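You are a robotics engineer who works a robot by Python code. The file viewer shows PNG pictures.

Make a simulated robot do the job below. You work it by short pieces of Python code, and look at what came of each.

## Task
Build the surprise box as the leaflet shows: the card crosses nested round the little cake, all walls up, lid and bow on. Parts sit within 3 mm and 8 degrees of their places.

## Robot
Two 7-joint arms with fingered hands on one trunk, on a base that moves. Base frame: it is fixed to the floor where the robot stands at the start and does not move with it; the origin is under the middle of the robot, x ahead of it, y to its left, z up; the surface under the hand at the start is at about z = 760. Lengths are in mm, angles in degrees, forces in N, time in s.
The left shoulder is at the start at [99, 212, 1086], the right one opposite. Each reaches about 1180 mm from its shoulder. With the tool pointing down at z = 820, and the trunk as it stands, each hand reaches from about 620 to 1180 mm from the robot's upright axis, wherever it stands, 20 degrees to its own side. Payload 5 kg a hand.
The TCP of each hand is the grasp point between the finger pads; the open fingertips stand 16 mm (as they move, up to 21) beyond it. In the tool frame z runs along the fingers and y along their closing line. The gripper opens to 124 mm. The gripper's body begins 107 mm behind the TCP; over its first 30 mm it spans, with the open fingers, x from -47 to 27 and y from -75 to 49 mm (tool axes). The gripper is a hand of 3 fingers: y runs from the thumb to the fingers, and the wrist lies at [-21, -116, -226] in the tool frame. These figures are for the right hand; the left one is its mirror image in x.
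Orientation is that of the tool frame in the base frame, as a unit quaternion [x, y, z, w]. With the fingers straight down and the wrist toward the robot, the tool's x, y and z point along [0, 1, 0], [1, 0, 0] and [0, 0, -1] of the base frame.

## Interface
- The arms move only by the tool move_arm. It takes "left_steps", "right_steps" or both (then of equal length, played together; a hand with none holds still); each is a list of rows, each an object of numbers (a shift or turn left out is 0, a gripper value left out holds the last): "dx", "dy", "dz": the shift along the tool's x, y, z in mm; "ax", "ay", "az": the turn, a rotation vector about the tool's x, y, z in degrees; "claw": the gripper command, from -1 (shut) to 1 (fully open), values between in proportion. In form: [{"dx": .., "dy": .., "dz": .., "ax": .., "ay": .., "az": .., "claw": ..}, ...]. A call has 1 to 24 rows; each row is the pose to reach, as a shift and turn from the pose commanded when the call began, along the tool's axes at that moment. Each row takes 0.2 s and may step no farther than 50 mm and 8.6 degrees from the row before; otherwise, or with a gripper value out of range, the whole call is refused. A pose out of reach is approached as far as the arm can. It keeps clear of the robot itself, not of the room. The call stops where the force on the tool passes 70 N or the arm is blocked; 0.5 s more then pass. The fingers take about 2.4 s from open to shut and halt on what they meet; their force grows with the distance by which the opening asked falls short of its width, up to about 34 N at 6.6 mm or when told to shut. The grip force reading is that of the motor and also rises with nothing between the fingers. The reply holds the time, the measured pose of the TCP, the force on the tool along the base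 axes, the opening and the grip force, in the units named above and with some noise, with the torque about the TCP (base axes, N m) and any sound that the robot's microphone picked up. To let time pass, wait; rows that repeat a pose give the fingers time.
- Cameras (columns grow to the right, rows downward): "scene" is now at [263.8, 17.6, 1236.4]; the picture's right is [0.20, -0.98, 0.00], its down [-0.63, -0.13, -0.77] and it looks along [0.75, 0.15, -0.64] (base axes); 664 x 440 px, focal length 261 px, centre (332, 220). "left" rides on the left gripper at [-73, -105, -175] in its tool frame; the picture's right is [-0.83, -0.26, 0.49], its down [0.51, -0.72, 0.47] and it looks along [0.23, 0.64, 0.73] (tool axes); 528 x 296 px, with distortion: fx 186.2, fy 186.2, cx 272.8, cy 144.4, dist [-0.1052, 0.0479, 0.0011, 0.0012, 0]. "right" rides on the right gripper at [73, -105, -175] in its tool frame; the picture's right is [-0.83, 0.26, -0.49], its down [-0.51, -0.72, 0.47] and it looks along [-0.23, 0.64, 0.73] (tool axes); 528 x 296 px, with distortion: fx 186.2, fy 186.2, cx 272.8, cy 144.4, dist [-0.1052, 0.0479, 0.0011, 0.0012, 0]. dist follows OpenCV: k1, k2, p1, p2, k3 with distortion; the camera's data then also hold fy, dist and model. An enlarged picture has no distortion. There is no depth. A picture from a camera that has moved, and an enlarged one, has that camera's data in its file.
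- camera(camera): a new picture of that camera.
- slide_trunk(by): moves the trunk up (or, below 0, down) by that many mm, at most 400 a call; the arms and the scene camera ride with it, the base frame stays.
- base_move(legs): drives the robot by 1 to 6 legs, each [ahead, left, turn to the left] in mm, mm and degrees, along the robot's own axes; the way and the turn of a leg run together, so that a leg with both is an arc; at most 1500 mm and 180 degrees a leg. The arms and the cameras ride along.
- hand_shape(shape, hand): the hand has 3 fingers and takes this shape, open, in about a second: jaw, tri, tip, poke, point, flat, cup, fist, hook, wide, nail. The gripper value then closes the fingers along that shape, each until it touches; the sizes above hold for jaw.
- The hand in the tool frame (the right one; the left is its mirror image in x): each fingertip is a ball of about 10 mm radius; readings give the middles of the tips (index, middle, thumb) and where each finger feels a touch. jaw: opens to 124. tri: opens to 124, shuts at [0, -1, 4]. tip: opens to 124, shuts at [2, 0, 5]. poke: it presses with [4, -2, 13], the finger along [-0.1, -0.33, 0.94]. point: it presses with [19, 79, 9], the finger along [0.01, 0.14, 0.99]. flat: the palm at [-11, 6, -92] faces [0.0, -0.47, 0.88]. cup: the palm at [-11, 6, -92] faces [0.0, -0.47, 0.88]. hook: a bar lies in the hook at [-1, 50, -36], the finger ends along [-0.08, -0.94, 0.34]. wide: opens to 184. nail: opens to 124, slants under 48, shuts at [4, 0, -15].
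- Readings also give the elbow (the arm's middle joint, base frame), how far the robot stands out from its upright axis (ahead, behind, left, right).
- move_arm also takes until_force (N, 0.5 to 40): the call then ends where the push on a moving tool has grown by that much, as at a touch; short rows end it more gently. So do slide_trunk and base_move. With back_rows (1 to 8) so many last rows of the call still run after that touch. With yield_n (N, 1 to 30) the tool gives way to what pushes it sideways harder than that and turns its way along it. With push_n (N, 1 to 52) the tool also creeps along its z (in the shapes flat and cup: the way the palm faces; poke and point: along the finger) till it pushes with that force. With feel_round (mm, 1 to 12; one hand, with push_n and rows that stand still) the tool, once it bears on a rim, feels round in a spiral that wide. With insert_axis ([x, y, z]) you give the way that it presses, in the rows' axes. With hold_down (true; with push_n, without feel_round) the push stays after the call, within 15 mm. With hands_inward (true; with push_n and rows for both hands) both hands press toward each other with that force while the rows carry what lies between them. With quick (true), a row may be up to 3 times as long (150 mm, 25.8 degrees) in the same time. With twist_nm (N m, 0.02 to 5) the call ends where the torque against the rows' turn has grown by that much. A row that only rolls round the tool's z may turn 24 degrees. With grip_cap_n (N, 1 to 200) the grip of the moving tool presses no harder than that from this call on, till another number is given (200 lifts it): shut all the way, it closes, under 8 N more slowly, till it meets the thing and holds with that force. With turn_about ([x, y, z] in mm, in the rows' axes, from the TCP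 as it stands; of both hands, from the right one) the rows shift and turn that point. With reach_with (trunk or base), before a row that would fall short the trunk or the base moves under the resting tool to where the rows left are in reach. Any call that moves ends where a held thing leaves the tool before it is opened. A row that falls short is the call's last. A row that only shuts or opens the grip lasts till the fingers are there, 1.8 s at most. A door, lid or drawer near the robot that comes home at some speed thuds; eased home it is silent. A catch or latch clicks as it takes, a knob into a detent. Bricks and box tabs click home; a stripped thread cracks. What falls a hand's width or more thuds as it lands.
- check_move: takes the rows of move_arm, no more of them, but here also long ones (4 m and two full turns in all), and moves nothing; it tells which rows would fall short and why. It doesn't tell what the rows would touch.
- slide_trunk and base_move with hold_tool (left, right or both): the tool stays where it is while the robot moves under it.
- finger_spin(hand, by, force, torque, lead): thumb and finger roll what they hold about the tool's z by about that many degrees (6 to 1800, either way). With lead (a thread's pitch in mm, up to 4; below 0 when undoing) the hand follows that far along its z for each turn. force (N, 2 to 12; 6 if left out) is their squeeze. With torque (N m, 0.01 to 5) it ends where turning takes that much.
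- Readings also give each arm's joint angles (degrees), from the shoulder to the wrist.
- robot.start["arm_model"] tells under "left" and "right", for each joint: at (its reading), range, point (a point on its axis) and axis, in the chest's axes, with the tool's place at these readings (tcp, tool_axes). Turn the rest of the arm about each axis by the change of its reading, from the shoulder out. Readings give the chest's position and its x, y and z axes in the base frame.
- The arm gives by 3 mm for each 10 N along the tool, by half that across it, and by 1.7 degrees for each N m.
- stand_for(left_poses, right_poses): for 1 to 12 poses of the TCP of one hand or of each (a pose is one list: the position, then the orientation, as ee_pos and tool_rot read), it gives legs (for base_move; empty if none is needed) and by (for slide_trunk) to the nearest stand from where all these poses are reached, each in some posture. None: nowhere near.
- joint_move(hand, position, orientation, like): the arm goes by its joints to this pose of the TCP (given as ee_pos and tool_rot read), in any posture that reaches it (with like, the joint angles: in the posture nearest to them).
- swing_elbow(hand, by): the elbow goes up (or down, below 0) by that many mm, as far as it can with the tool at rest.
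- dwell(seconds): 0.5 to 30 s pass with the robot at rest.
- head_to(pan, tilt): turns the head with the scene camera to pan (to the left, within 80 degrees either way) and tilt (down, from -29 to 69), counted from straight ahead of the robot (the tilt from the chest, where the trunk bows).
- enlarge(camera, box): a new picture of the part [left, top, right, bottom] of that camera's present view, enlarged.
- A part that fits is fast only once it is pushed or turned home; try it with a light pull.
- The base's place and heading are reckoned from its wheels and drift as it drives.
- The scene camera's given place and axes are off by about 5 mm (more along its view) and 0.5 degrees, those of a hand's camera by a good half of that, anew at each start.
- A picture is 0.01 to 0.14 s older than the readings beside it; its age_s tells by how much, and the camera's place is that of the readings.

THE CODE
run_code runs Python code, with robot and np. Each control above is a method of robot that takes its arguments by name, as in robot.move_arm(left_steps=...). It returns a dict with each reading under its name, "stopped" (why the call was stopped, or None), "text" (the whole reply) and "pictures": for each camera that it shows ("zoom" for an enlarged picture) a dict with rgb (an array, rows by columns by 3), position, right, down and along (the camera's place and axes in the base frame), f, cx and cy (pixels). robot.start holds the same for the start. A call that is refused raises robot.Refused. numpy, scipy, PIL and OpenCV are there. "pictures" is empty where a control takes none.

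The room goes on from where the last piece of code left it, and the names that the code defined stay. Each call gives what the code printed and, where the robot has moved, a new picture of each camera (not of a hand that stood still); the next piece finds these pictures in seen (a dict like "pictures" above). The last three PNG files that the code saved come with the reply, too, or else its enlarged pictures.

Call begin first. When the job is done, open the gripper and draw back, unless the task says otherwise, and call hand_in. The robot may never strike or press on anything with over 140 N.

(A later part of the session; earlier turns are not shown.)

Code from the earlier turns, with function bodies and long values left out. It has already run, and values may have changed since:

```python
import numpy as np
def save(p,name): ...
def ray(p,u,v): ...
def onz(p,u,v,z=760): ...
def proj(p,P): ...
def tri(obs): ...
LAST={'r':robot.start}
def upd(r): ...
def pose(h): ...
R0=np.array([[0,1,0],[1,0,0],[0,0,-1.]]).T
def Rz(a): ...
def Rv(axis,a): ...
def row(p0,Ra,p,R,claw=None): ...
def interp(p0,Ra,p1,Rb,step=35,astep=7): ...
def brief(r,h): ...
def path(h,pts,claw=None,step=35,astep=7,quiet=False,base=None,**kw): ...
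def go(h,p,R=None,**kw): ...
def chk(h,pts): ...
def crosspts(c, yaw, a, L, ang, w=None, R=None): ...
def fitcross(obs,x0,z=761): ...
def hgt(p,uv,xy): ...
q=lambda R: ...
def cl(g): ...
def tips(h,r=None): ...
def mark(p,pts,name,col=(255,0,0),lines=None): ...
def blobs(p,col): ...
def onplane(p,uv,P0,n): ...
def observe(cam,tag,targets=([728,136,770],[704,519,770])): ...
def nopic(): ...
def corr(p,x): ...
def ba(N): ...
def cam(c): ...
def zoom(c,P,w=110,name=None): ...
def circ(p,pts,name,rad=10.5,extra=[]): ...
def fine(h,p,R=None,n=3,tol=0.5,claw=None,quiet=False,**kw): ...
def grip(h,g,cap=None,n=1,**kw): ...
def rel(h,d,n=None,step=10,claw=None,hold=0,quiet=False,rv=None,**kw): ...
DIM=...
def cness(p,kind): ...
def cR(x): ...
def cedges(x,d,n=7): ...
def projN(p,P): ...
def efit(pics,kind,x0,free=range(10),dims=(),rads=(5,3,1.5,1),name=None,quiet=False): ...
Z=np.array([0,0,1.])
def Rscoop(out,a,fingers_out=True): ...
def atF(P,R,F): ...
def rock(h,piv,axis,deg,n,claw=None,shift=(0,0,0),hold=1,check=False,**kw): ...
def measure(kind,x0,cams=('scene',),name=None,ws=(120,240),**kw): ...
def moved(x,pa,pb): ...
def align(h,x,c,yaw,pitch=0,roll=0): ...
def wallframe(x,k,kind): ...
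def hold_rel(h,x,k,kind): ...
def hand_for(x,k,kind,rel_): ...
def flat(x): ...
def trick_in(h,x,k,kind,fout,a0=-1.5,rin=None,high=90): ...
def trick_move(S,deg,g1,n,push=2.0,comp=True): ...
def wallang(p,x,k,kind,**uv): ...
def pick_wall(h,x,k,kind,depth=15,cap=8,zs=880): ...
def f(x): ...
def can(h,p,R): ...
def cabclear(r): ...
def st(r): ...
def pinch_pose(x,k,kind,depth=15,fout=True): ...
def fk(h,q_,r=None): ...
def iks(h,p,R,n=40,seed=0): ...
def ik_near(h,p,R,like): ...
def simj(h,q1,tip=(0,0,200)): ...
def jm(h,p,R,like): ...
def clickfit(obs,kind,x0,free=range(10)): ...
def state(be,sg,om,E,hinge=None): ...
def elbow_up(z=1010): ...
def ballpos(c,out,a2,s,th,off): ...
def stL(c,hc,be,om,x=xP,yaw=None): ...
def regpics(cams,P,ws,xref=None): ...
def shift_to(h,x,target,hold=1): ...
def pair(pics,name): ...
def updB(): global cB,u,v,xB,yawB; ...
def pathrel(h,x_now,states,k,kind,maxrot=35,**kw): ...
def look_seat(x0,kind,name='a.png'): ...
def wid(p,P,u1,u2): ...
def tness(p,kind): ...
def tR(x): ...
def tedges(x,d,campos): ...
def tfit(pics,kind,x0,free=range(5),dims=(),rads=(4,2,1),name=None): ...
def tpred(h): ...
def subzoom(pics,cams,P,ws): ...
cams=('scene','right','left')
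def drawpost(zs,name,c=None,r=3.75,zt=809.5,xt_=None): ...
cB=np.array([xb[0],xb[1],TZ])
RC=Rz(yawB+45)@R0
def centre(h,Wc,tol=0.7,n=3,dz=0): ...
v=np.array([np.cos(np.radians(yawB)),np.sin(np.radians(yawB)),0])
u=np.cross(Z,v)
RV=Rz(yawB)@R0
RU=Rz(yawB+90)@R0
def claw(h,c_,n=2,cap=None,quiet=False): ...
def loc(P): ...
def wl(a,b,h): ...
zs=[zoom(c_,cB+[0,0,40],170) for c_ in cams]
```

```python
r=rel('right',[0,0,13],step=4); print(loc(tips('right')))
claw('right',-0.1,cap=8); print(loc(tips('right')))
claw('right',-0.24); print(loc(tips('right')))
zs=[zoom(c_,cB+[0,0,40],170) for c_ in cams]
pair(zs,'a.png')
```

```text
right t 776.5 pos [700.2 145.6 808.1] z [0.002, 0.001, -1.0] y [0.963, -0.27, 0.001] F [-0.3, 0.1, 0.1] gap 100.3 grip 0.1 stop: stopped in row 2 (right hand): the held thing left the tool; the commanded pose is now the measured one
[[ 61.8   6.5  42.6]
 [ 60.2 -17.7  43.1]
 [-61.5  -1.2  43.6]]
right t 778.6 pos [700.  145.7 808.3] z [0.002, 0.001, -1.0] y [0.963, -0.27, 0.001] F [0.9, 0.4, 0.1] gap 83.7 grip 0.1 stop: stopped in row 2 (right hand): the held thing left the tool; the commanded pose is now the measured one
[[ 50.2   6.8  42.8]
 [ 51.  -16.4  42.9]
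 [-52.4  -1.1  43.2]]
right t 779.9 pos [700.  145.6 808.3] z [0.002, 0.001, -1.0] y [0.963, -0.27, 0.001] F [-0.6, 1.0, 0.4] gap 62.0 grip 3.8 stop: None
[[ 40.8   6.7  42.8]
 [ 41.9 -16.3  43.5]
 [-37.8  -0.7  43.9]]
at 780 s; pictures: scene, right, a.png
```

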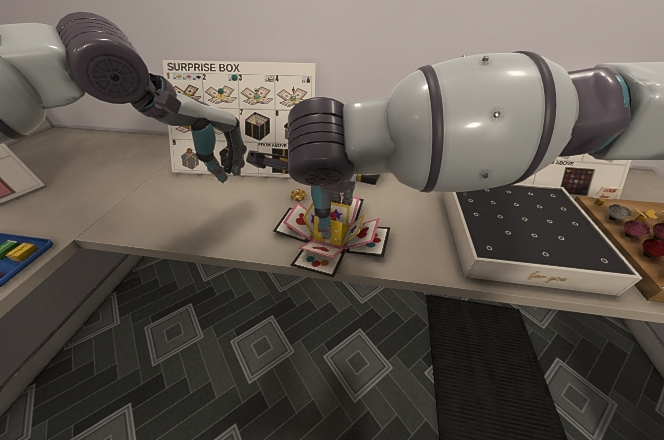

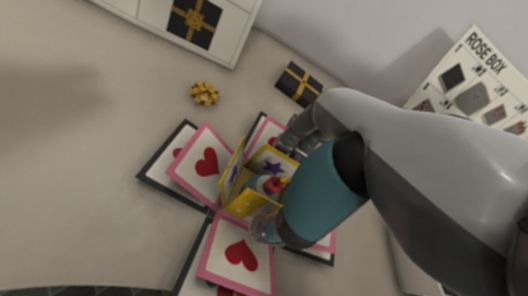

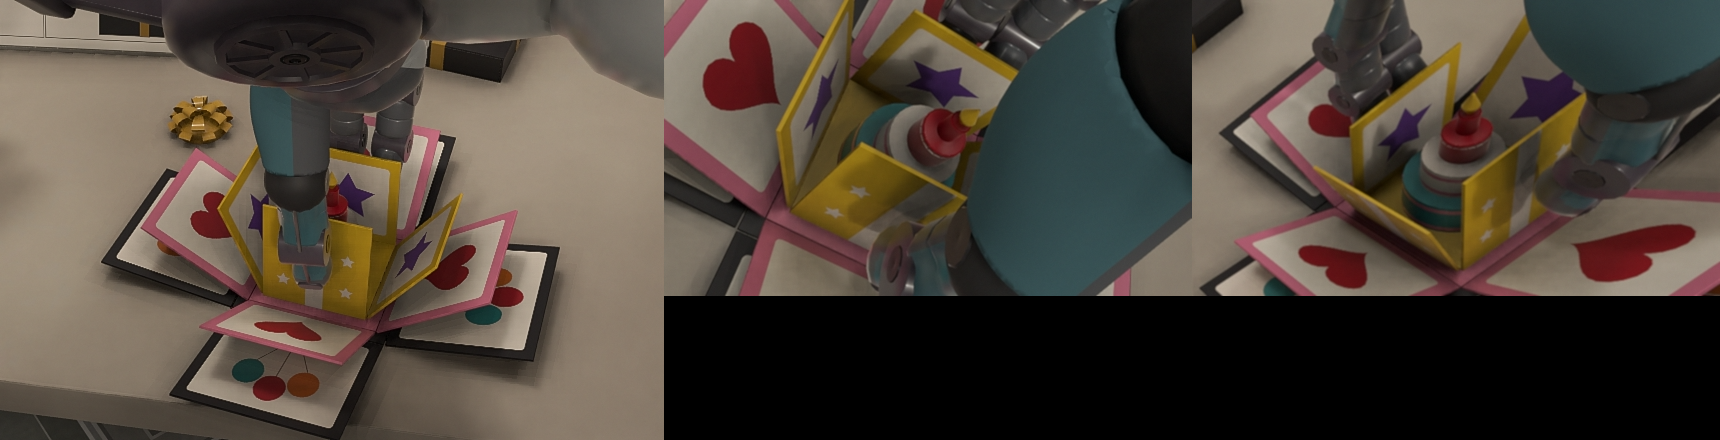

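```python
r=upd(robot.dwell(seconds=0.5)); print(loc(tips('right')))
claw('right',0.0,cap=200); print(loc(tips('right')))
r=rel('right',[0,0,60],step=15); 
if r['stopped']: r=go('right',wl(0,0,108),RV)
r=go('right',wl(0,-30,125),RC)
updB()
zs=[zoom(c_,cB+[0,0,40],130) for c_ in cams]
pair(zs,'a.png')
```

```text
[[ 44.2   7.8  43.3]
 [ 43.5 -16.8  42.4]
 [-46.6  -0.5  44.3]]
right t 781.8 pos [700.  145.7 808.3] z [0.002, 0.001, -1.0] y [0.963, -0.27, 0.001] F [0.9, -0.2, 0.8] gap 92.1 grip 0.3 stop: None
[[ 54.2   8.1  43.1]
 [ 54.6 -16.8  43.3]
 [-55.9  -1.5  43.4]]
right t 783.2 pos [699.1 146.5 868.4] z [0.002, 0.001, -1.0] y [0.963, -0.27, 0.001] F [-0.1, 0.7, -0.2] gap 92.2 grip 0.0 stop: None
right t 785.1 pos [693.1 117.3 885.9] z [0.007, 0.0, -1.0] y [0.87, 0.492, 0.006] F [-0.4, -0.1, -0.5] gap 92.2 grip 0.0 stop: None
black xyz [700.5 147.  761.5] yaw,pitch,roll [-15.4   0.    0. ] walls [ 9.6  7.5 12.3 11.1] n [81] med 0.11 {}
at 785 s; pictures: scene, right, a.png
```

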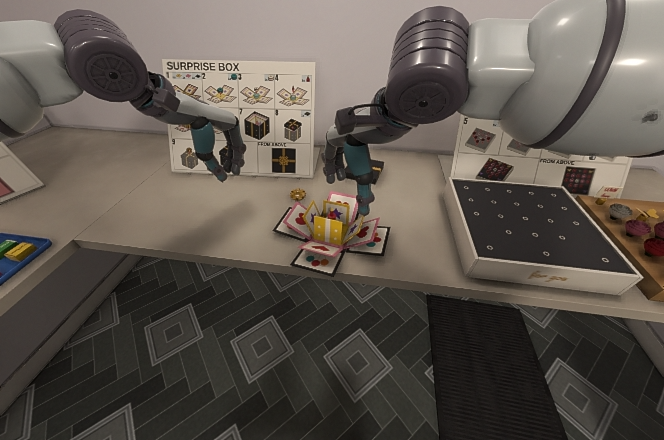

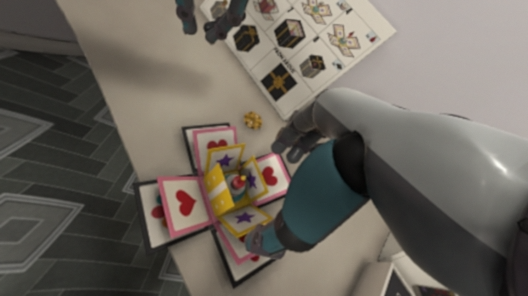

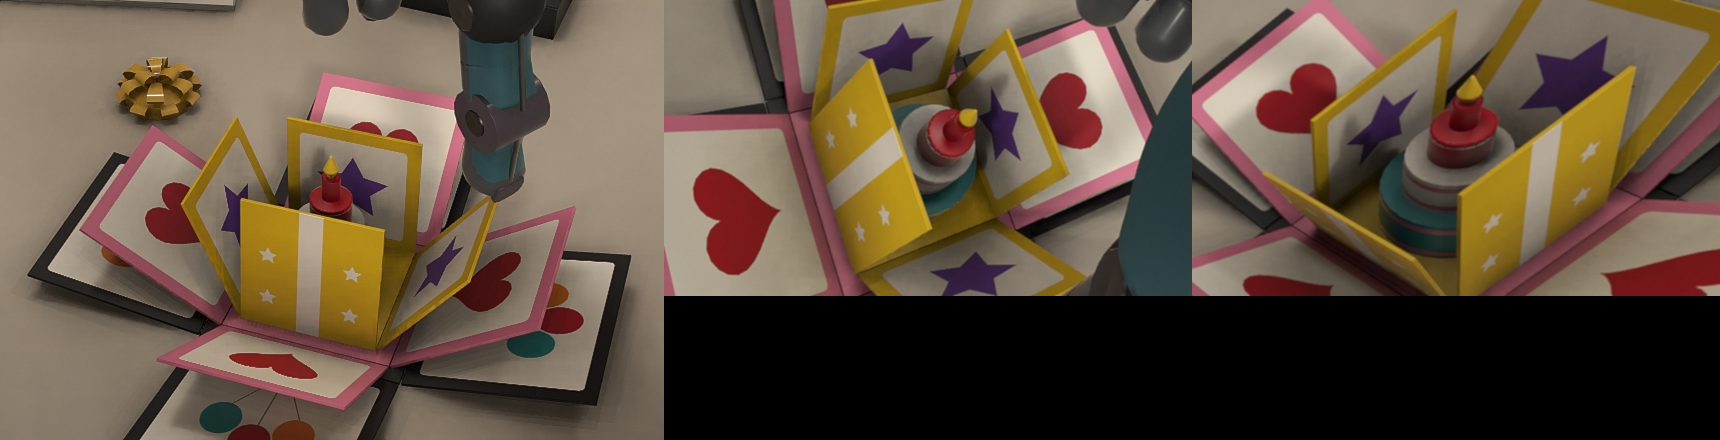

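```python
print(DIM)
def corners(zs,cl_,offs=(0,664,1192),sc=1.0):
    out=[]
    for c in cl_:
        obs=[(p,(a[0]-o)/sc,a[1]/sc) for p,a,o in zip(zs,c,offs) if a is not None]
        X,e=tri(obs); out.append(loc(X)[0]); print(loc(X)[0],e)
    return np.array(out)
pics=regpics(cams,cB+[0,0,25],(200,200,200))
zr=[dict(z_,position=p['position']) for z_,p in zip(zs,pics)]
K=corners(zr,[[(241,199),(873,59),(1460,195)],[(384,230),(931,229),(1633,67)],[(287,118),(1007,31),(1313,120)],[(423,144),(1068,174),(1455,10)],[(331,155),(978,110),(1471,75)]])
```

```text
{'yellow': {'a': 60.8, 'L': 62.5, 'w': 60.8, 'm': 6.1, 'hole': 10.8}, 'pink': {'a': 74.8, 'L': 72.6, 'w': 74.8, 'm': 6.3, 'hole': 10.8}, 'black': {'a': 89.6, 'L': 79.6, 'w': 88.0, 'm': 5.6, 'hole': 0}}
  reg scene [-0.1 -0.1]
  reg right [-2.5  0.3]
  reg left [-1.7 -0.8]
[-23.9  29.4  63.1] [0.4, 0.5, 0.5]
[-24.3 -30.2  63.4] [0.4, 0.3, 0.5]
[30.7 29.  63.8] [0.7, 0.8, 0.2]
[ 31.  -30.4  63.8] [0.9, 0.4, 0.6]
[ 0.4 -0.4 74.5] [0.4, 0.3, 0.3]
at 785 s; pictures: 1462_zoom.png, 1464_zoom.png, 1466_zoom.png
```

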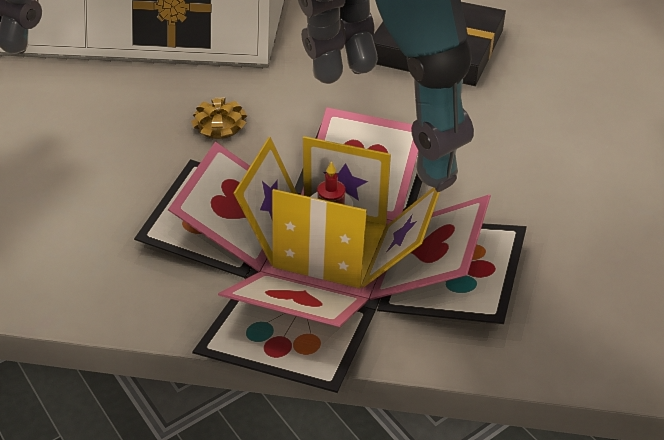

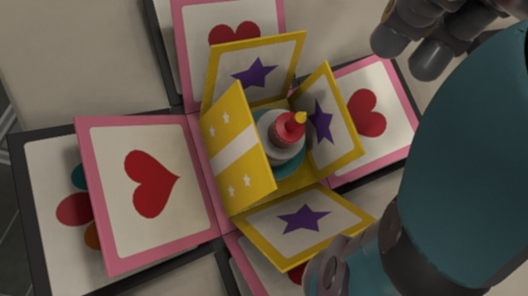

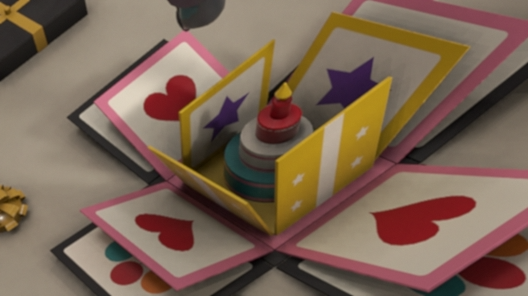

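```python
r=upd(robot.hand_shape(shape='tip',hand='right'))
r=claw('right',0.7)
def tipto(h,i,P,R=None,n=3,tol=0.6,**kw):
    # bring fingertip i to point P
    p,Rc=pose(h); F=Rc.T@(tips(h)[i]-p); R=Rc if R is None else R
    r=fine(h,P-R@F,R,n=n,tol=tol,quiet=True,**kw); print('tip',loc(tips(h)[i])[0],r['stopped'],r[h+'_contact_force']); return r
tipto('right',0,wl(-10,-21,95),RC)
tipto('right',0,wl(-10,-21,63),until_force=1.5,n=2)
zs=[zoom(c_,cB+[0,0,50],110) for c_ in cams]
pair(zs,'a.png')
```

```text
right t 787.4 pos [694.5 116.5 885.2] z [0.003, -0.002, -1.0] y [0.872, 0.49, 0.002] F [0.3, -0.5, -0.2] gap 22.1 grip 0.1 stop: None
tip [12.8  1.2 98.1] None [-0.9, 0.4, -0.8]
tip [-10.7 -19.6  62.9] None [0.5, -0.2, -0.2]
at 794 s; pictures: scene, right, a.png
```

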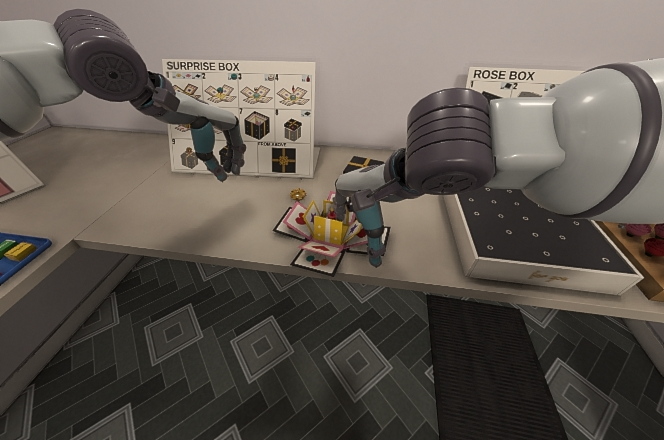

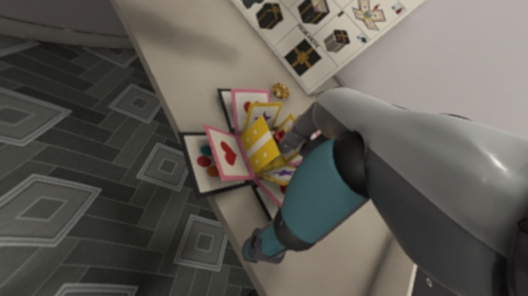

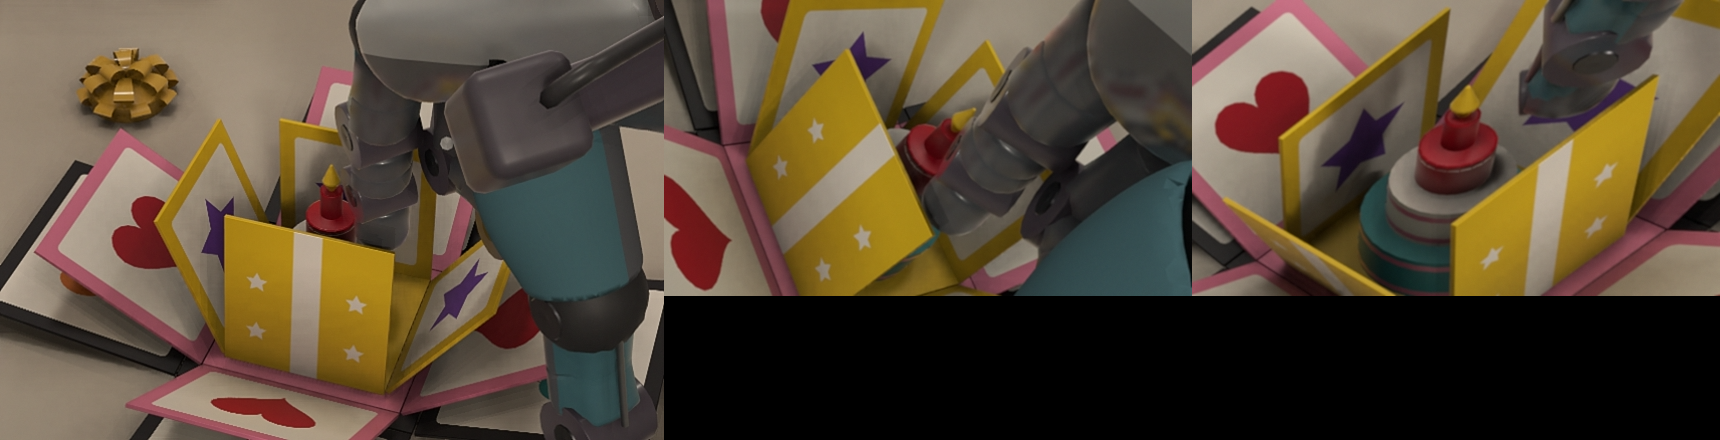

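```python
def creep(h,i,d,target,maxn=6,tol=0.4,stepmax=4,**kw):
    # move along unit dir d until tip i's coordinate (tip-cB).d reaches target (never aiming beyond it)
    for k in range(maxn):
        t=tips(h); c_=max((t[j]-cB)@d for j in np.atleast_1d(i)); e=target-c_
        if e<tol: break
        s=e-1.2 if e>3 else e*0.7
        r=rel(h,d*s,step=stepmax,hold=1,quiet=True,**kw)
        if r['stopped']: print(r['stopped']); break
    t=tips(h); print('creep',k,[loc(t[j])[0] for j in np.atleast_1d(i)],LAST['r'][h+'_contact_force'])
creep('right',0,-v,19.6)
r=rel('right',5*v+[0,0,6],n=2,quiet=True)
r=rel('right',[0,0,45],step=15,quiet=True)
pics=regpics(cams,cB+[0,0,25],(200,200,200))
zs=subzoom(pics,cams,cB+[0,0,45],(120,120,120))
pair(zs,'a.png')
```

```text
creep 3 [array([-20. , -20.8,  63. ])] [0.3, -0.4, -0.2]
  reg scene [ 0.1 -0. ]
  reg right [-1.4  0.2]
  reg left [-2.  -0.8]
at 797 s; pictures: scene, right, a.png
```

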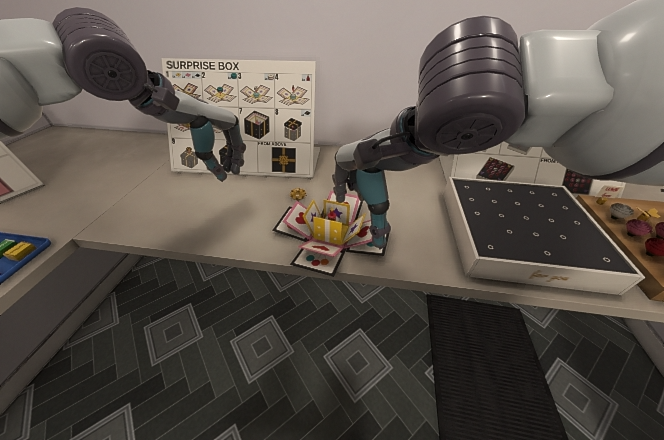

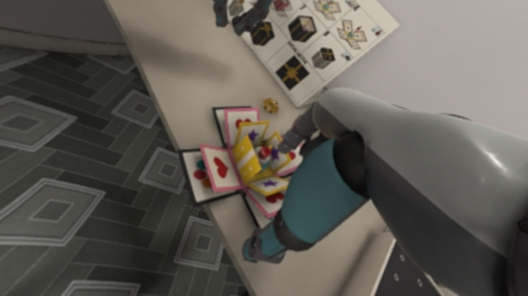

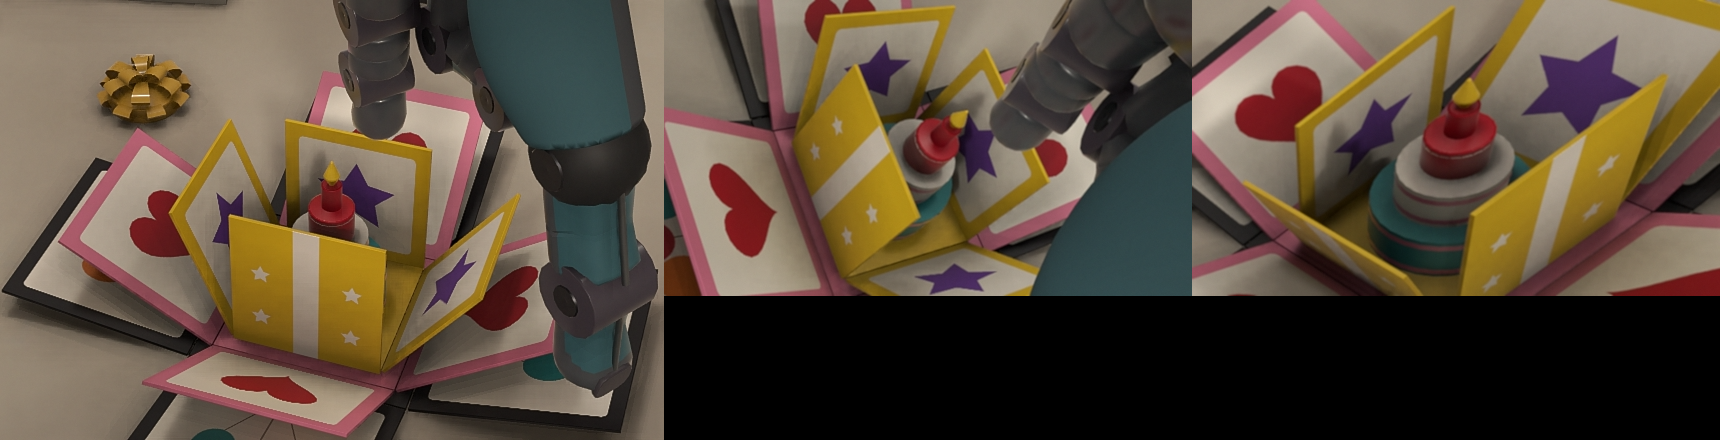

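```python
K=corners(zs,[[(229,215),(857,65),(1472,212)],[(386,251),(919,216),(1665,75)],[(285,120),(987,49),(1296,126)],[(432,150),(1047,181),(1453,7)],[(332,161),(968,110),(1470,77)],
 [(169,212),(826,16),None],[(231,120),(953,7),(1245,182)],[(519,194),None,None]][:7])
r=go('right',wl(0,0,135),RU); st(r)
r=upd(robot.hand_shape(shape='wide',hand='right'))
r=claw('right',0.55,n=6)
print(loc(tips('right')))
```

```text
[-29.   29.3  64.1] [0.4, 0.4, 0.2]
[-29.8 -30.1  64. ] [0.5, 0.3, 0.3]
[31.2 28.9 63.9] [0.3, 0.4, 0.1]
[ 29.9 -30.6  64.1] [1.0, 0.9, 0.1]
[-0.5 -0.5 75.1] [0.3, 0.3, 0.1]
[-31.   52.6  60.7] [0.4, 0.4]
[28.7 51.9 59.8] [0.8, 0.8, 0.2]
right t 799.4 pos [701.9 147.5 895. ] z [0.001, -0.004, -1.0] y [0.269, 0.963, -0.004] F [1.1, 0.8, 0.3] gap 105.6 grip 0.2 stop: None
None [499.9, -366.0, 1085.9] 476 [135.1, 39.6, -87.9, 108.3, 100.7, -57.7, -6.7]
right t 802.8 pos [701.6 147.7 895.5] z [0.001, -0.004, -1.0] y [0.271, 0.962, -0.004] F [0.5, -0.3, -0.5] gap 142.8 grip 0.0 stop: None
[[ -6.9  82.4 136.3]
 [ 17.6  82.8 134.5]
 [  0.1 -80.1 138.3]]
at 803 s; pictures: scene, right
```

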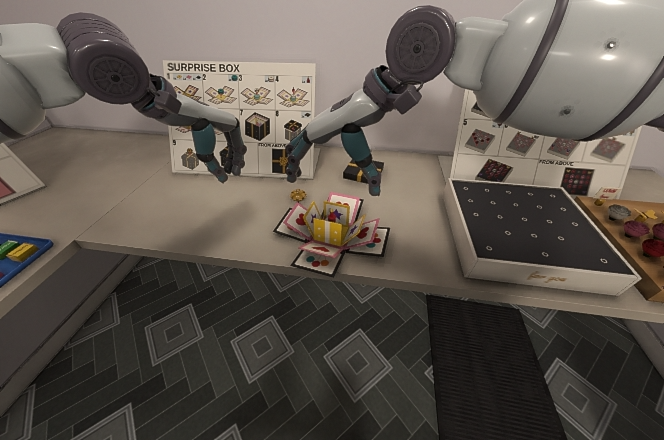

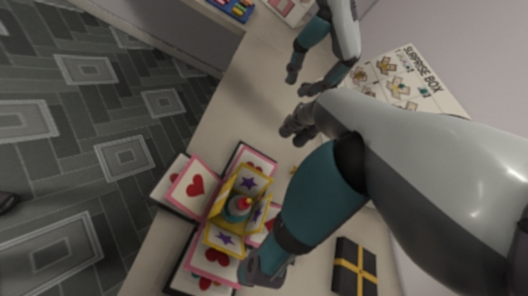

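```python
HH={'yellow':(30.4,2.3,62.0),'pink':(37.4,1.4,72.6),'black':(44.8,0.5,79.6)}
def arcpts(kind,th0,th1,dr=10.8,dh=4,dth=5):
    a2,h0,L=HH[kind]; n=int(np.ceil(abs(th1-th0)/dth))
    return [(a2+L*np.cos(t)+dr,h0+L*np.sin(t)-dh) for t in np.radians(np.linspace(th0,th1,n+1))]
def Fof(h,idx):
    p,R=pose(h); t=tips(h); return R.T@(np.mean([t[j] for j in np.atleast_1d(idx)],0)-p)
def tippath(h,idx,out,rh,R=None,side=0,**kw):
    F=Fof(h,idx); R=pose(h)[1] if R is None else R; tn_=np.cross(Z,out)
    r=path(h,[(cB+out*a+Z*b+tn_*side-R@F,R) for a,b in rh],quiet=True,**kw)
    print('tips',[loc(tips(h)[j])[0] for j in np.atleast_1d(idx)],r['stopped'],r[h+'_contact_force'],r.get(h+'_touch')); return r
r=tippath('right',2,-u,[(81,85)],RU)
r=tippath('right',2,-u,[(81,49.5)],RU,step=8,until_force=2)
if not r['stopped']:
    r=tippath('right',2,-u,arcpts('yellow',55,84),RU,step=8,until_force=2)
if not r['stopped']:
    creep('right',2,u,-42.0)
zs=[zoom(c_,cB+[0,0,45],130) for c_ in cams]
pair(zs,'a.png')
```

```text
tips [array([  1.8, -81.7,  83.9])] None [0.6, 0.2, -0.7] None
tips [array([  0.6, -80.3,  50. ])] None [-0.5, 0.1, 0.3] None
tips [array([ -1.7, -50.7,  58.5])] None [-0.1, 0.3, -0.3] None
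creep 3 [array([ -2.3, -41.9,  58.8])] [-0.4, 0.7, -0.1]
at 809 s; pictures: scene, right, a.png
```

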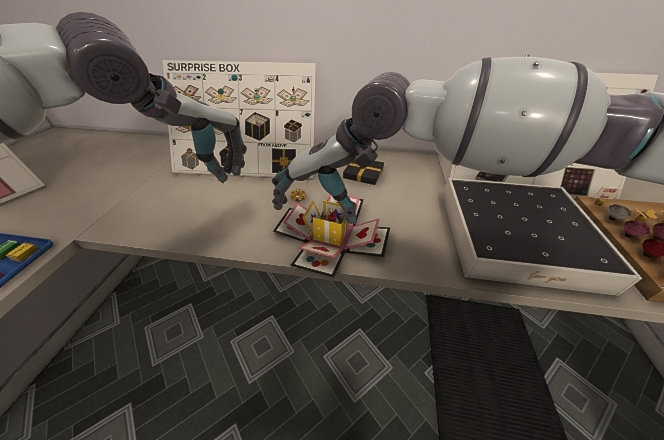

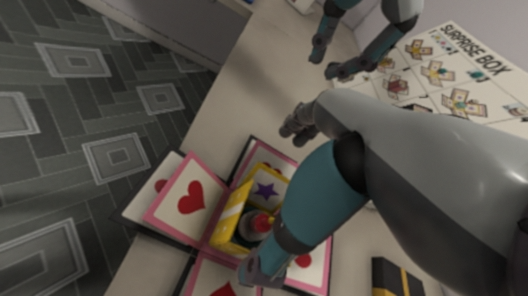

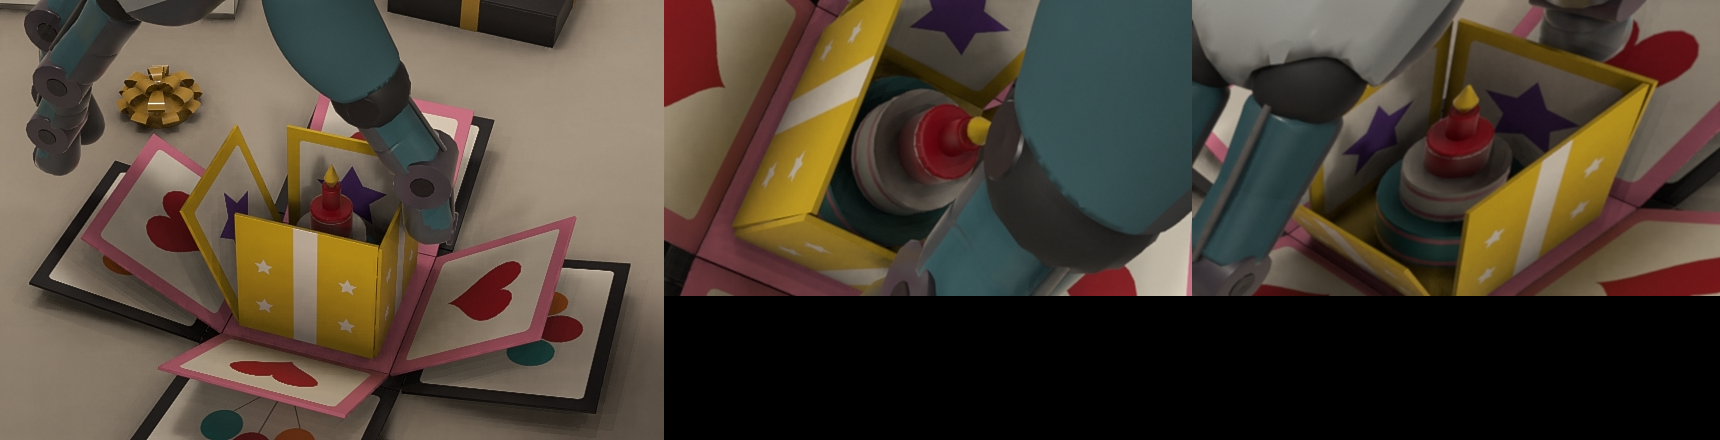

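```python
r=tippath('right',[0,1],u,[(100,58),(70,56)],RU,step=15)
r=tippath('right',[0,1],u,arcpts('yellow',68,84),RU,step=8,until_force=2)
if not r['stopped']:
    creep('right',[0,1],-u,-41.7)
r=rel('right',8*u,n=2,quiet=True)
r=rel('right',[0,0,60],step=20,quiet=True)
pics=regpics(cams,cB+[0,0,25],(200,200,200))
zs=subzoom(pics,cams,cB+[0,0,45],(120,120,120))
pair(zs,'a.png')
```

```text
tips [array([-12.1,  69.6,  57. ]), array([12.3, 70.1, 55.1])] None [-0.1, 0.2, -0.3] None
tips [array([-11.9,  47.6,  63.2]), array([12.5, 48.2, 61.3])] None [-0.6, 0.2, 0.4] None
creep 2 [array([-12.5,  41.4,  61.8]), array([11.9, 41.9, 59.9])] [-0.5, 0.6, 0.2]
  reg scene [0.1 0.1]
  reg right [-1.7 -0.4]
  reg left [-2.1 -0.8]
at 815 s; pictures: scene, right, a.png
```

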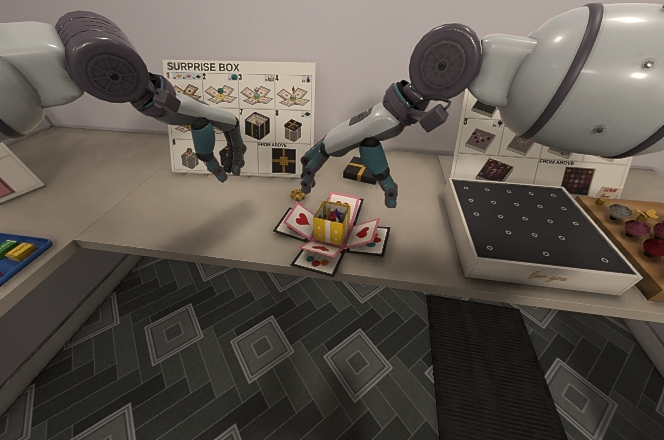

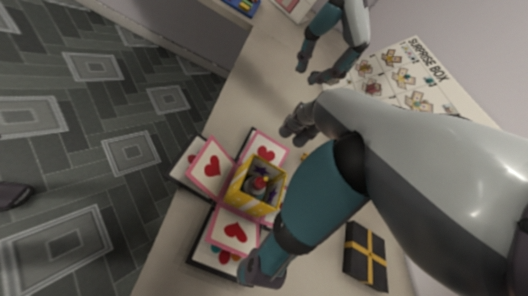

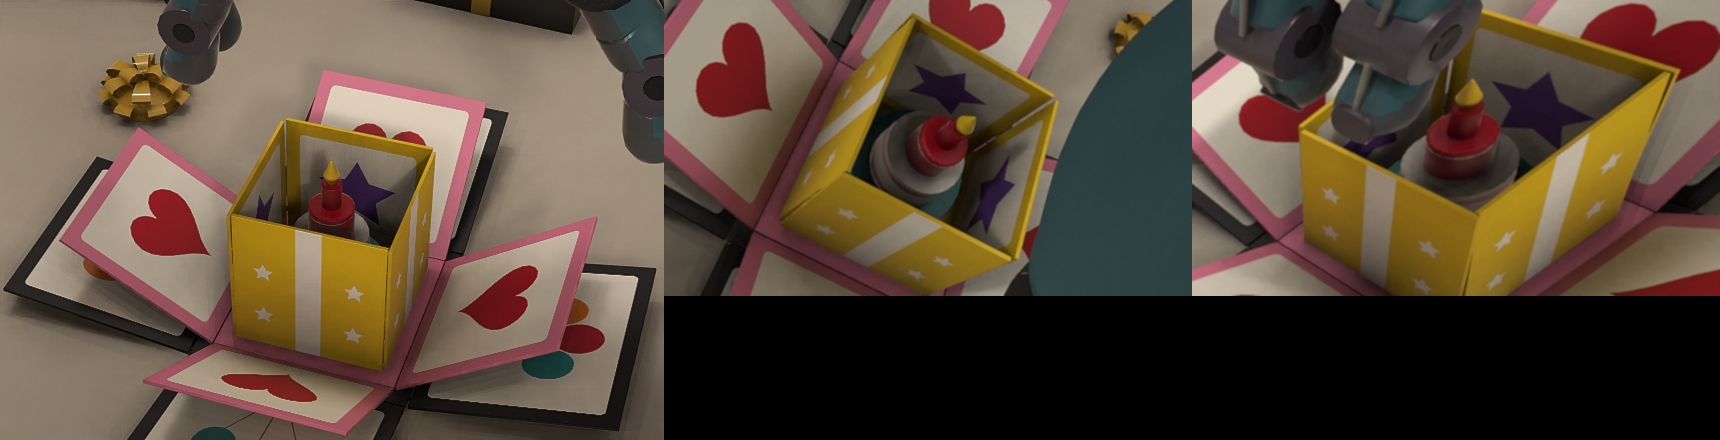

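```python
r=upd(robot.hand_shape(shape='jaw',hand='right')); r=claw('right',1,n=6)
Ff=Fof('right',[0,1]); Ft=Fof('right',2); print(Ff,Ft)
for nm,out,fo in [('left',u,True),('right',-u,False),('far',v,True),('near',-v,False)]:
    for a in (30,):
        R_=Rscoop(out,a,fo); F=Ff if fo else Ft
        print(nm,a,[can('right',cB+out*rr+Z*hh-R_@F,R_)[:90] for rr,hh in [(135,14),(50,72)]])
```

```text
right t 817.5 pos [688.4 118.2 879.8] z [-0.004, -0.001, -1.0] y [0.269, 0.963, -0.003] F [-1.1, -0.7, -0.7] gap 114.3 grip 0.0 stop: None
[-3.8 72.1  3.9] [ -0.2 -72.    2.7]
left 30 ['every row is in reach', 'every row is in reach']
right 30 ['every row is in reach', 'every row is in reach']
far 30 ['every row is in reach', 'every row is in reach']
near 30 ['every row is in reach', 'every row is in reach']
at 818 s; pictures: scene, right
```

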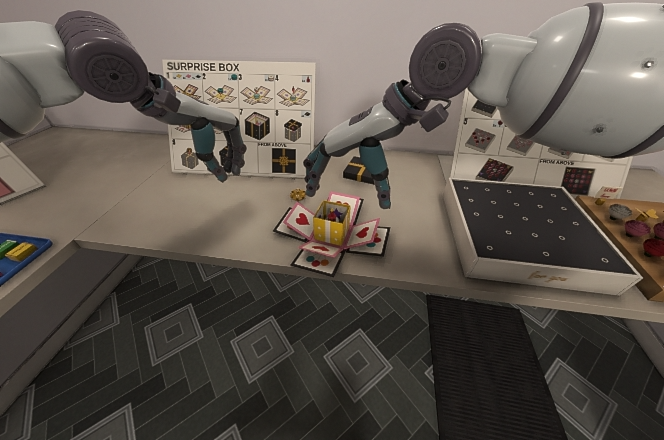

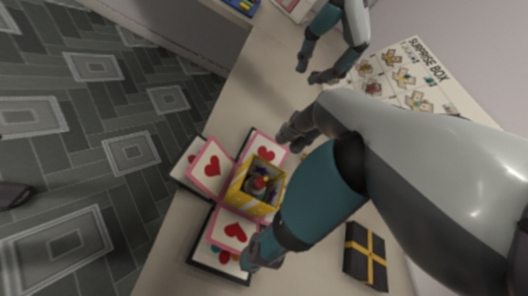

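```python
def bpos(kind,th,a,k=5,rb=10.6):
    a2,h0,L=HH[kind]; t=np.radians(th); f=np.radians(max(th,90-a))
    return (a2+L*np.cos(t)+rb*np.sin(f)-k*np.cos(f), h0+L*np.sin(t)-rb*np.cos(f)-k*np.sin(f))
def barc(kind,th0,th1,a,dth=5,**kw):
    n=int(np.ceil(abs(th1-th0)/dth)); return [bpos(kind,t,a,**kw) for t in np.linspace(th0,th1,n+1)]
r=go('left',np.array([770,450,900.]),Rz(-25)@R0)
R_=Rscoop(u,30,True)
r=tippath('right',[0,1],u,[(118,95)],R_); st(r)
b0=bpos('pink',30,30); print(b0)
r=tippath('right',[0,1],u,[(116,b0[1]+1)],R_,step=10,until_force=2)
zs=[zoom(c_,wl(0,60,40),170) for c_ in cams]
pair(zs,'a.png')
```

```text
left t 821.6 pos [770.2 451.2 900.6] z [0.0, 0.0, -1.0] y [0.906, -0.423, 0.0] F [0.5, 0.1, 1.0] gap 10.4 grip 0.0 stop: None
tips [array([-14.2, 118.4,  95.8]), array([  8.3, 119.1,  95.6])] None [0.1, 0.8, -0.8] None
None [565.7, -200.4, 1150.1] 644 [143.7, 17.5, -96.0, 90.9, 104.2, -81.4, -2.4]
(np.float64(106.95331359486528), np.float64(28.0698729810778))
tips [array([-11.7, 115.5,  29.2]), array([ 10.8, 116.1,  28.8])] None [-0.2, 0.1, -1.1] None
at 828 s; pictures: scene, right, left, a.png
```

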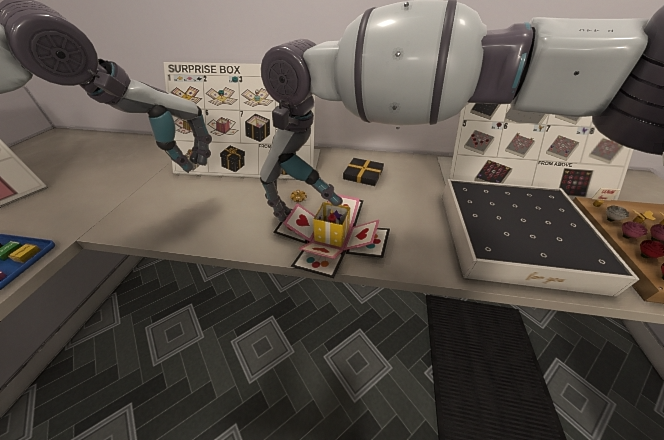

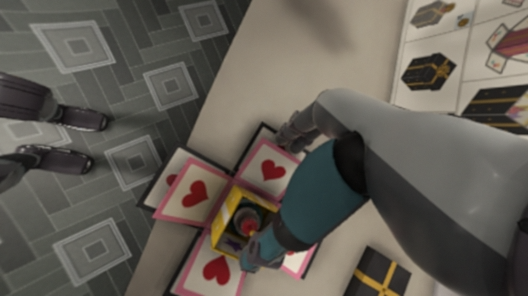

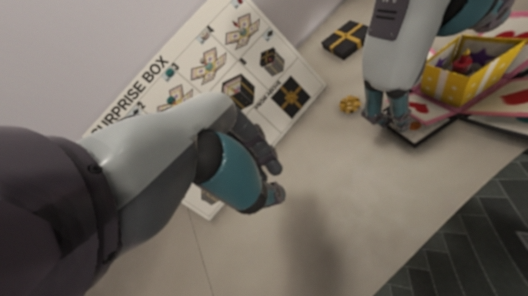

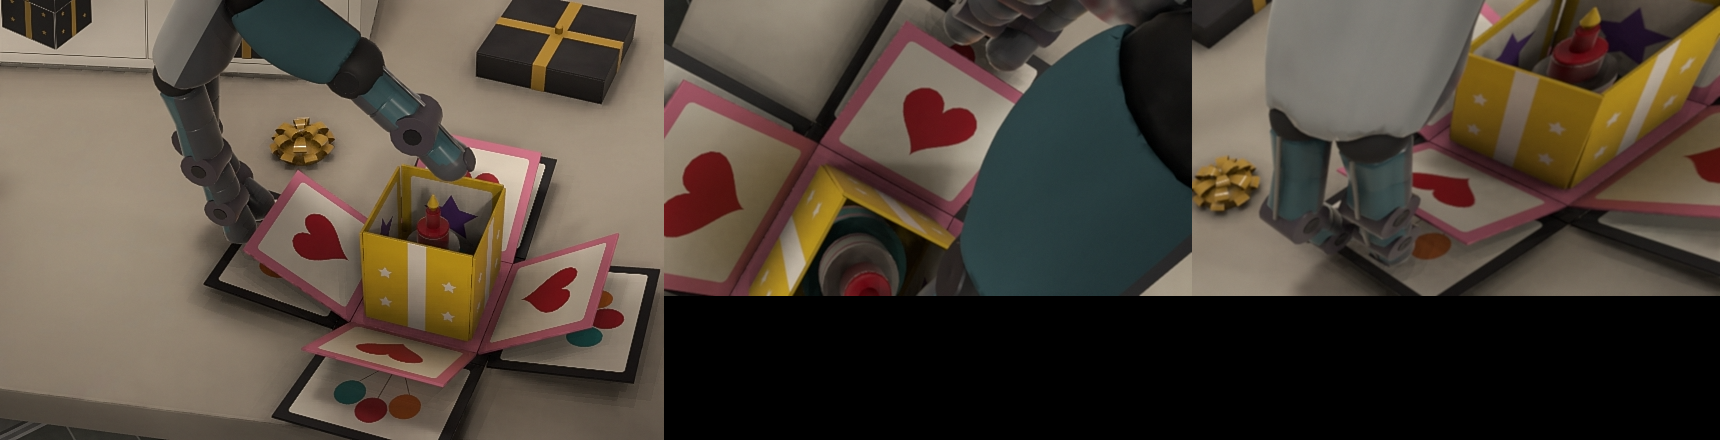

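```python
r=tippath('right',[0,1],u,barc('pink',30,83,30),R_,step=8,until_force=2)
if not r['stopped']:
    updB()
    creep('right',[0,1],-u,-48.7)
zs=[zoom(c_,wl(0,20,40),150) for c_ in cams]
pair(zs,'a.png')
```

```text
tips [array([-11.1,  56.5,  67.4]), array([13.3, 56.1, 66.2])] None [-0.4, -0.3, 0.0] None
black xyz [699.9 144.8 761.5] yaw,pitch,roll [-15.3   0.    0. ] walls [11.7  7.2 12.2 11.2] n [89] med 0.08 {}
creep 2 [array([-10.3,  48.8,  70. ]), array([14.1, 48.3, 68.8])] [0.5, 0.5, 1.0]
at 836 s; pictures: scene, right, a.png
```

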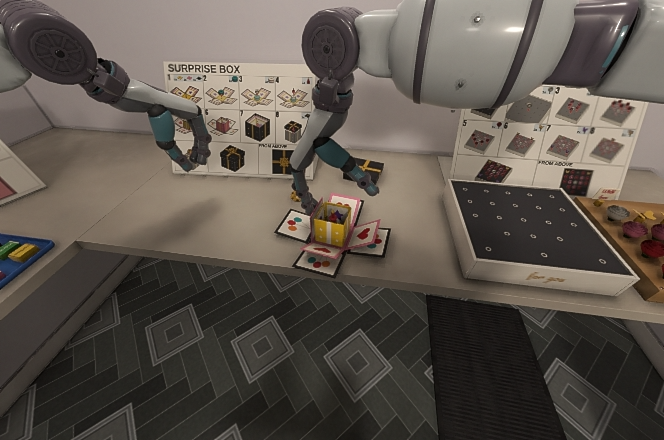

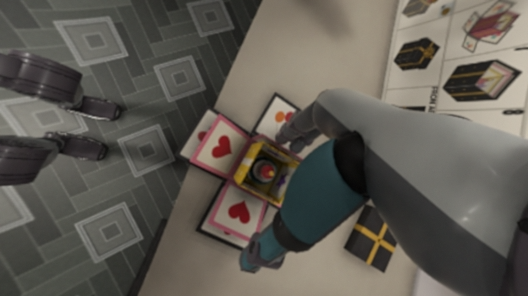

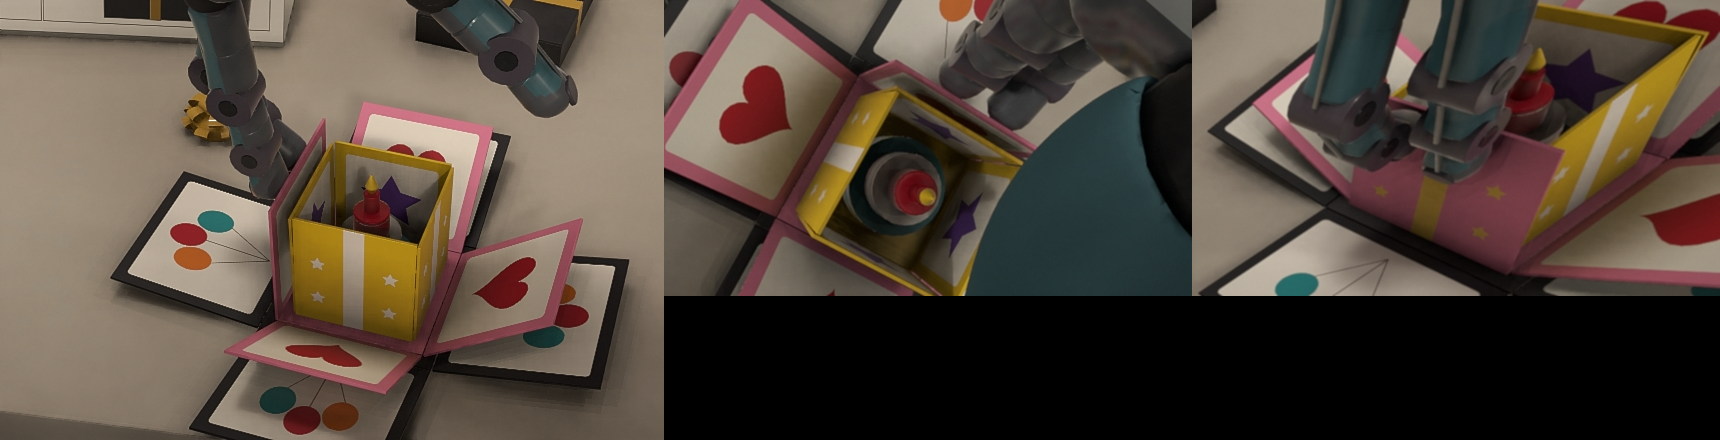

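```python
def scoop(h,kind,out,fo,th0,a=30,rfin=None,thend=83,side=0):
    idx=[0,1] if fo else [2]; R_=Rscoop(out,a,fo); b0=bpos(kind,th0,a); a2,h0,L=HH[kind]
    re=a2+L*np.cos(np.radians(th0))+16.5
    r=tippath(h,idx,out,[(re+2,110)],R_,side=side); 
    if h=='right': st(r)
    if r['stopped']: return r
    r=tippath(h,idx,out,[(re+1,b0[1]+25)],R_,step=20,side=side)
    r=tippath(h,idx,out,[(re,b0[1]+0.5)],R_,step=10,until_force=2,side=side)
    if r['stopped']: return r
    r=tippath(h,idx,out,barc(kind,th0,thend,a),R_,step=8,until_force=2,side=side)
    return r
r=rel('right',10*u,n=2,quiet=True); r=rel('right',[0,0,55],step=20,quiet=True)
r=scoop('right','pink',-u,False,35.5)
if not r['stopped']:
    updB()
    creep('right',2,u,-49.5)
zs=[zoom(c_,wl(0,-10,40),150) for c_ in cams]
pair(zs,'a.png')
```

```text
tips [array([  -1.6, -114.9,  110.8])] None [-0.7, 0.3, 0.2] None
None [388.3, -474.5, 996.3] 336 [117.1, 57.8, -76.2, 117.6, 114.8, -33.2, -30.2]
tips [array([   1.7, -115.9,   57.4])] None [0.8, 0.2, 0.9] None
tips [array([  -0.8, -113.7,   34.4])] None [-0.2, 0.9, 0.2] None
tips [array([  0.4, -54.4,  68.1])] None [-0.7, -0.1, 0.1] None
black xyz [699.4 144.8 761.5] yaw,pitch,roll [-15.3   0.    0. ] walls [18.5  7.4 12.4 11.6] n [101] med 0.1 {}
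creep 3 [array([  0.4, -48.8,  68.1])] [-0.1, -1.2, 0.1]
at 853 s; pictures: scene, right, a.png
```

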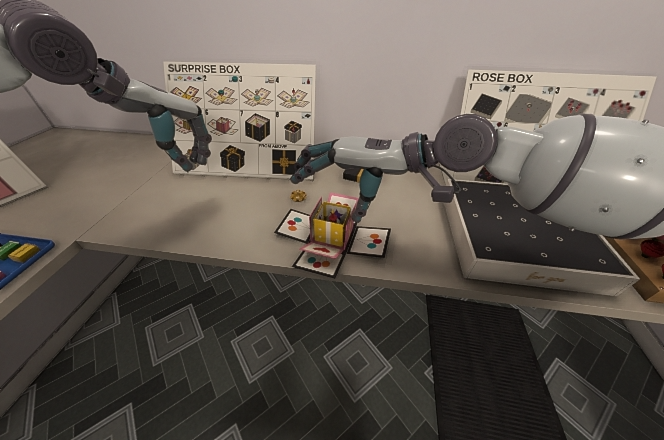

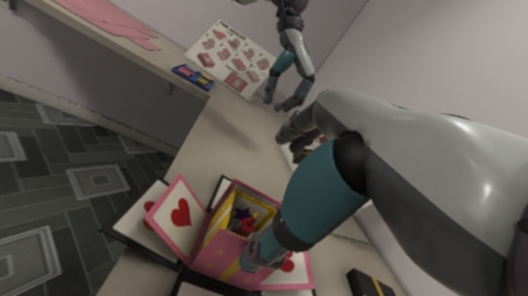

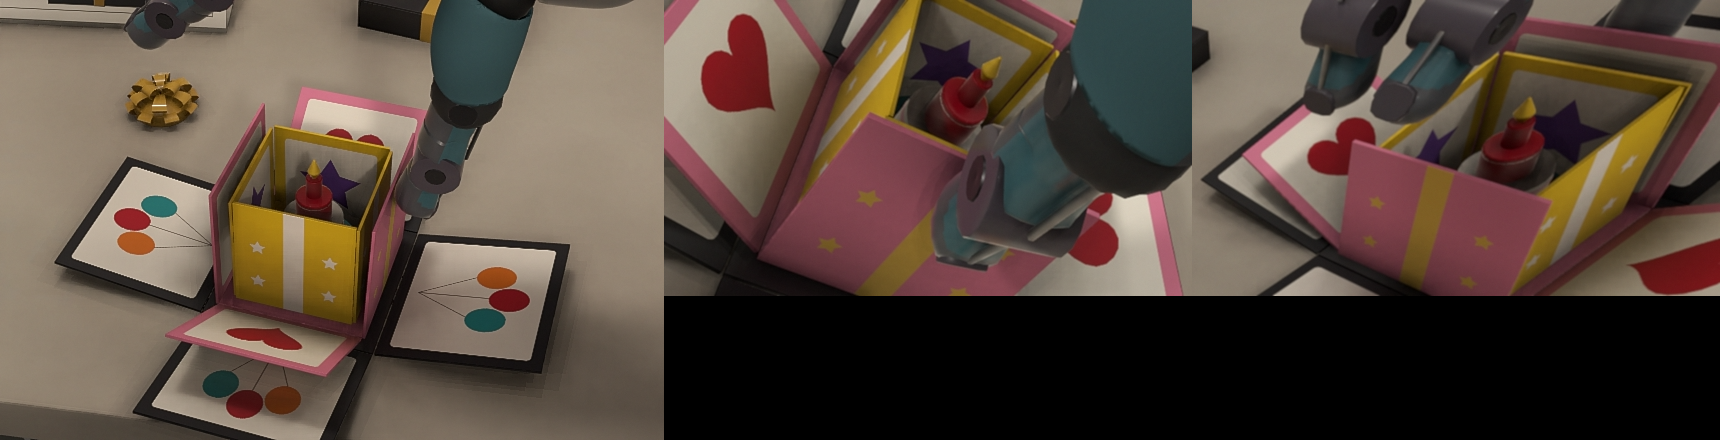

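```python
r=rel('right',-10*u,n=2,quiet=True); r=rel('right',[0,0,70],step=20,quiet=True); st(r)
r=go('right',wl(-20,-20,170),RC); st(r)
r=scoop('right','pink',-v,False,35); st(r)
if not r['stopped']:
    updB()
    creep('right',2,v,-49.8)
zs=[zoom(c_,wl(0,0,40),150) for c_ in cams]
pair(zs,'a.png')
```

```text
None [437.8, -440.2, 1018.7] 384 [123.4, 51.2, -79.4, 115.4, 108.3, -32.1, -20.2]
right t 859.6 pos [675.6 127.2 931.6] z [0.002, 0.008, -1.0] y [0.87, 0.492, 0.006] F [0.2, -0.3, 0.2] gap 114.3 grip 0.1 stop: None
None [478.6, -377.1, 1143.7] 457 [142.5, 41.4, -92.2, 122.4, 72.7, -67.8, 57.3]
tips [array([-116.7,    3.2,  109.5])] None [-0.1, 0.4, 0.1] None
None [556.5, -205.9, 1181.2] 638 [144.0, 18.1, -105.6, 132.6, 41.1, -113.7, 123.3]
tips [array([-114.1,   -2.4,   59.3])] None [0.3, -0.5, 0.4] None
tips [array([-112. ,    0.8,   32.7])] None [-0.4, -1.0, -0.7] None
tips [array([-55.3,   0.8,  69.4])] None [0.0, 0.1, 0.6] None
None [545.3, -209.8, 1201.7] 633 [146.5, 18.8, -116.7, 127.1, 37.2, -102.0, 126.4]
black xyz [699.5 144.6 761.5] yaw,pitch,roll [-15.5   0.    0. ] walls [18.5 11.2 12.2 11.7] n [55] med 0.1 {}
creep 5 [array([-49.4,   0.1,  68.9])] [0.1, -0.1, 0.2]
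at 875 s; pictures: scene, right, a.png
```

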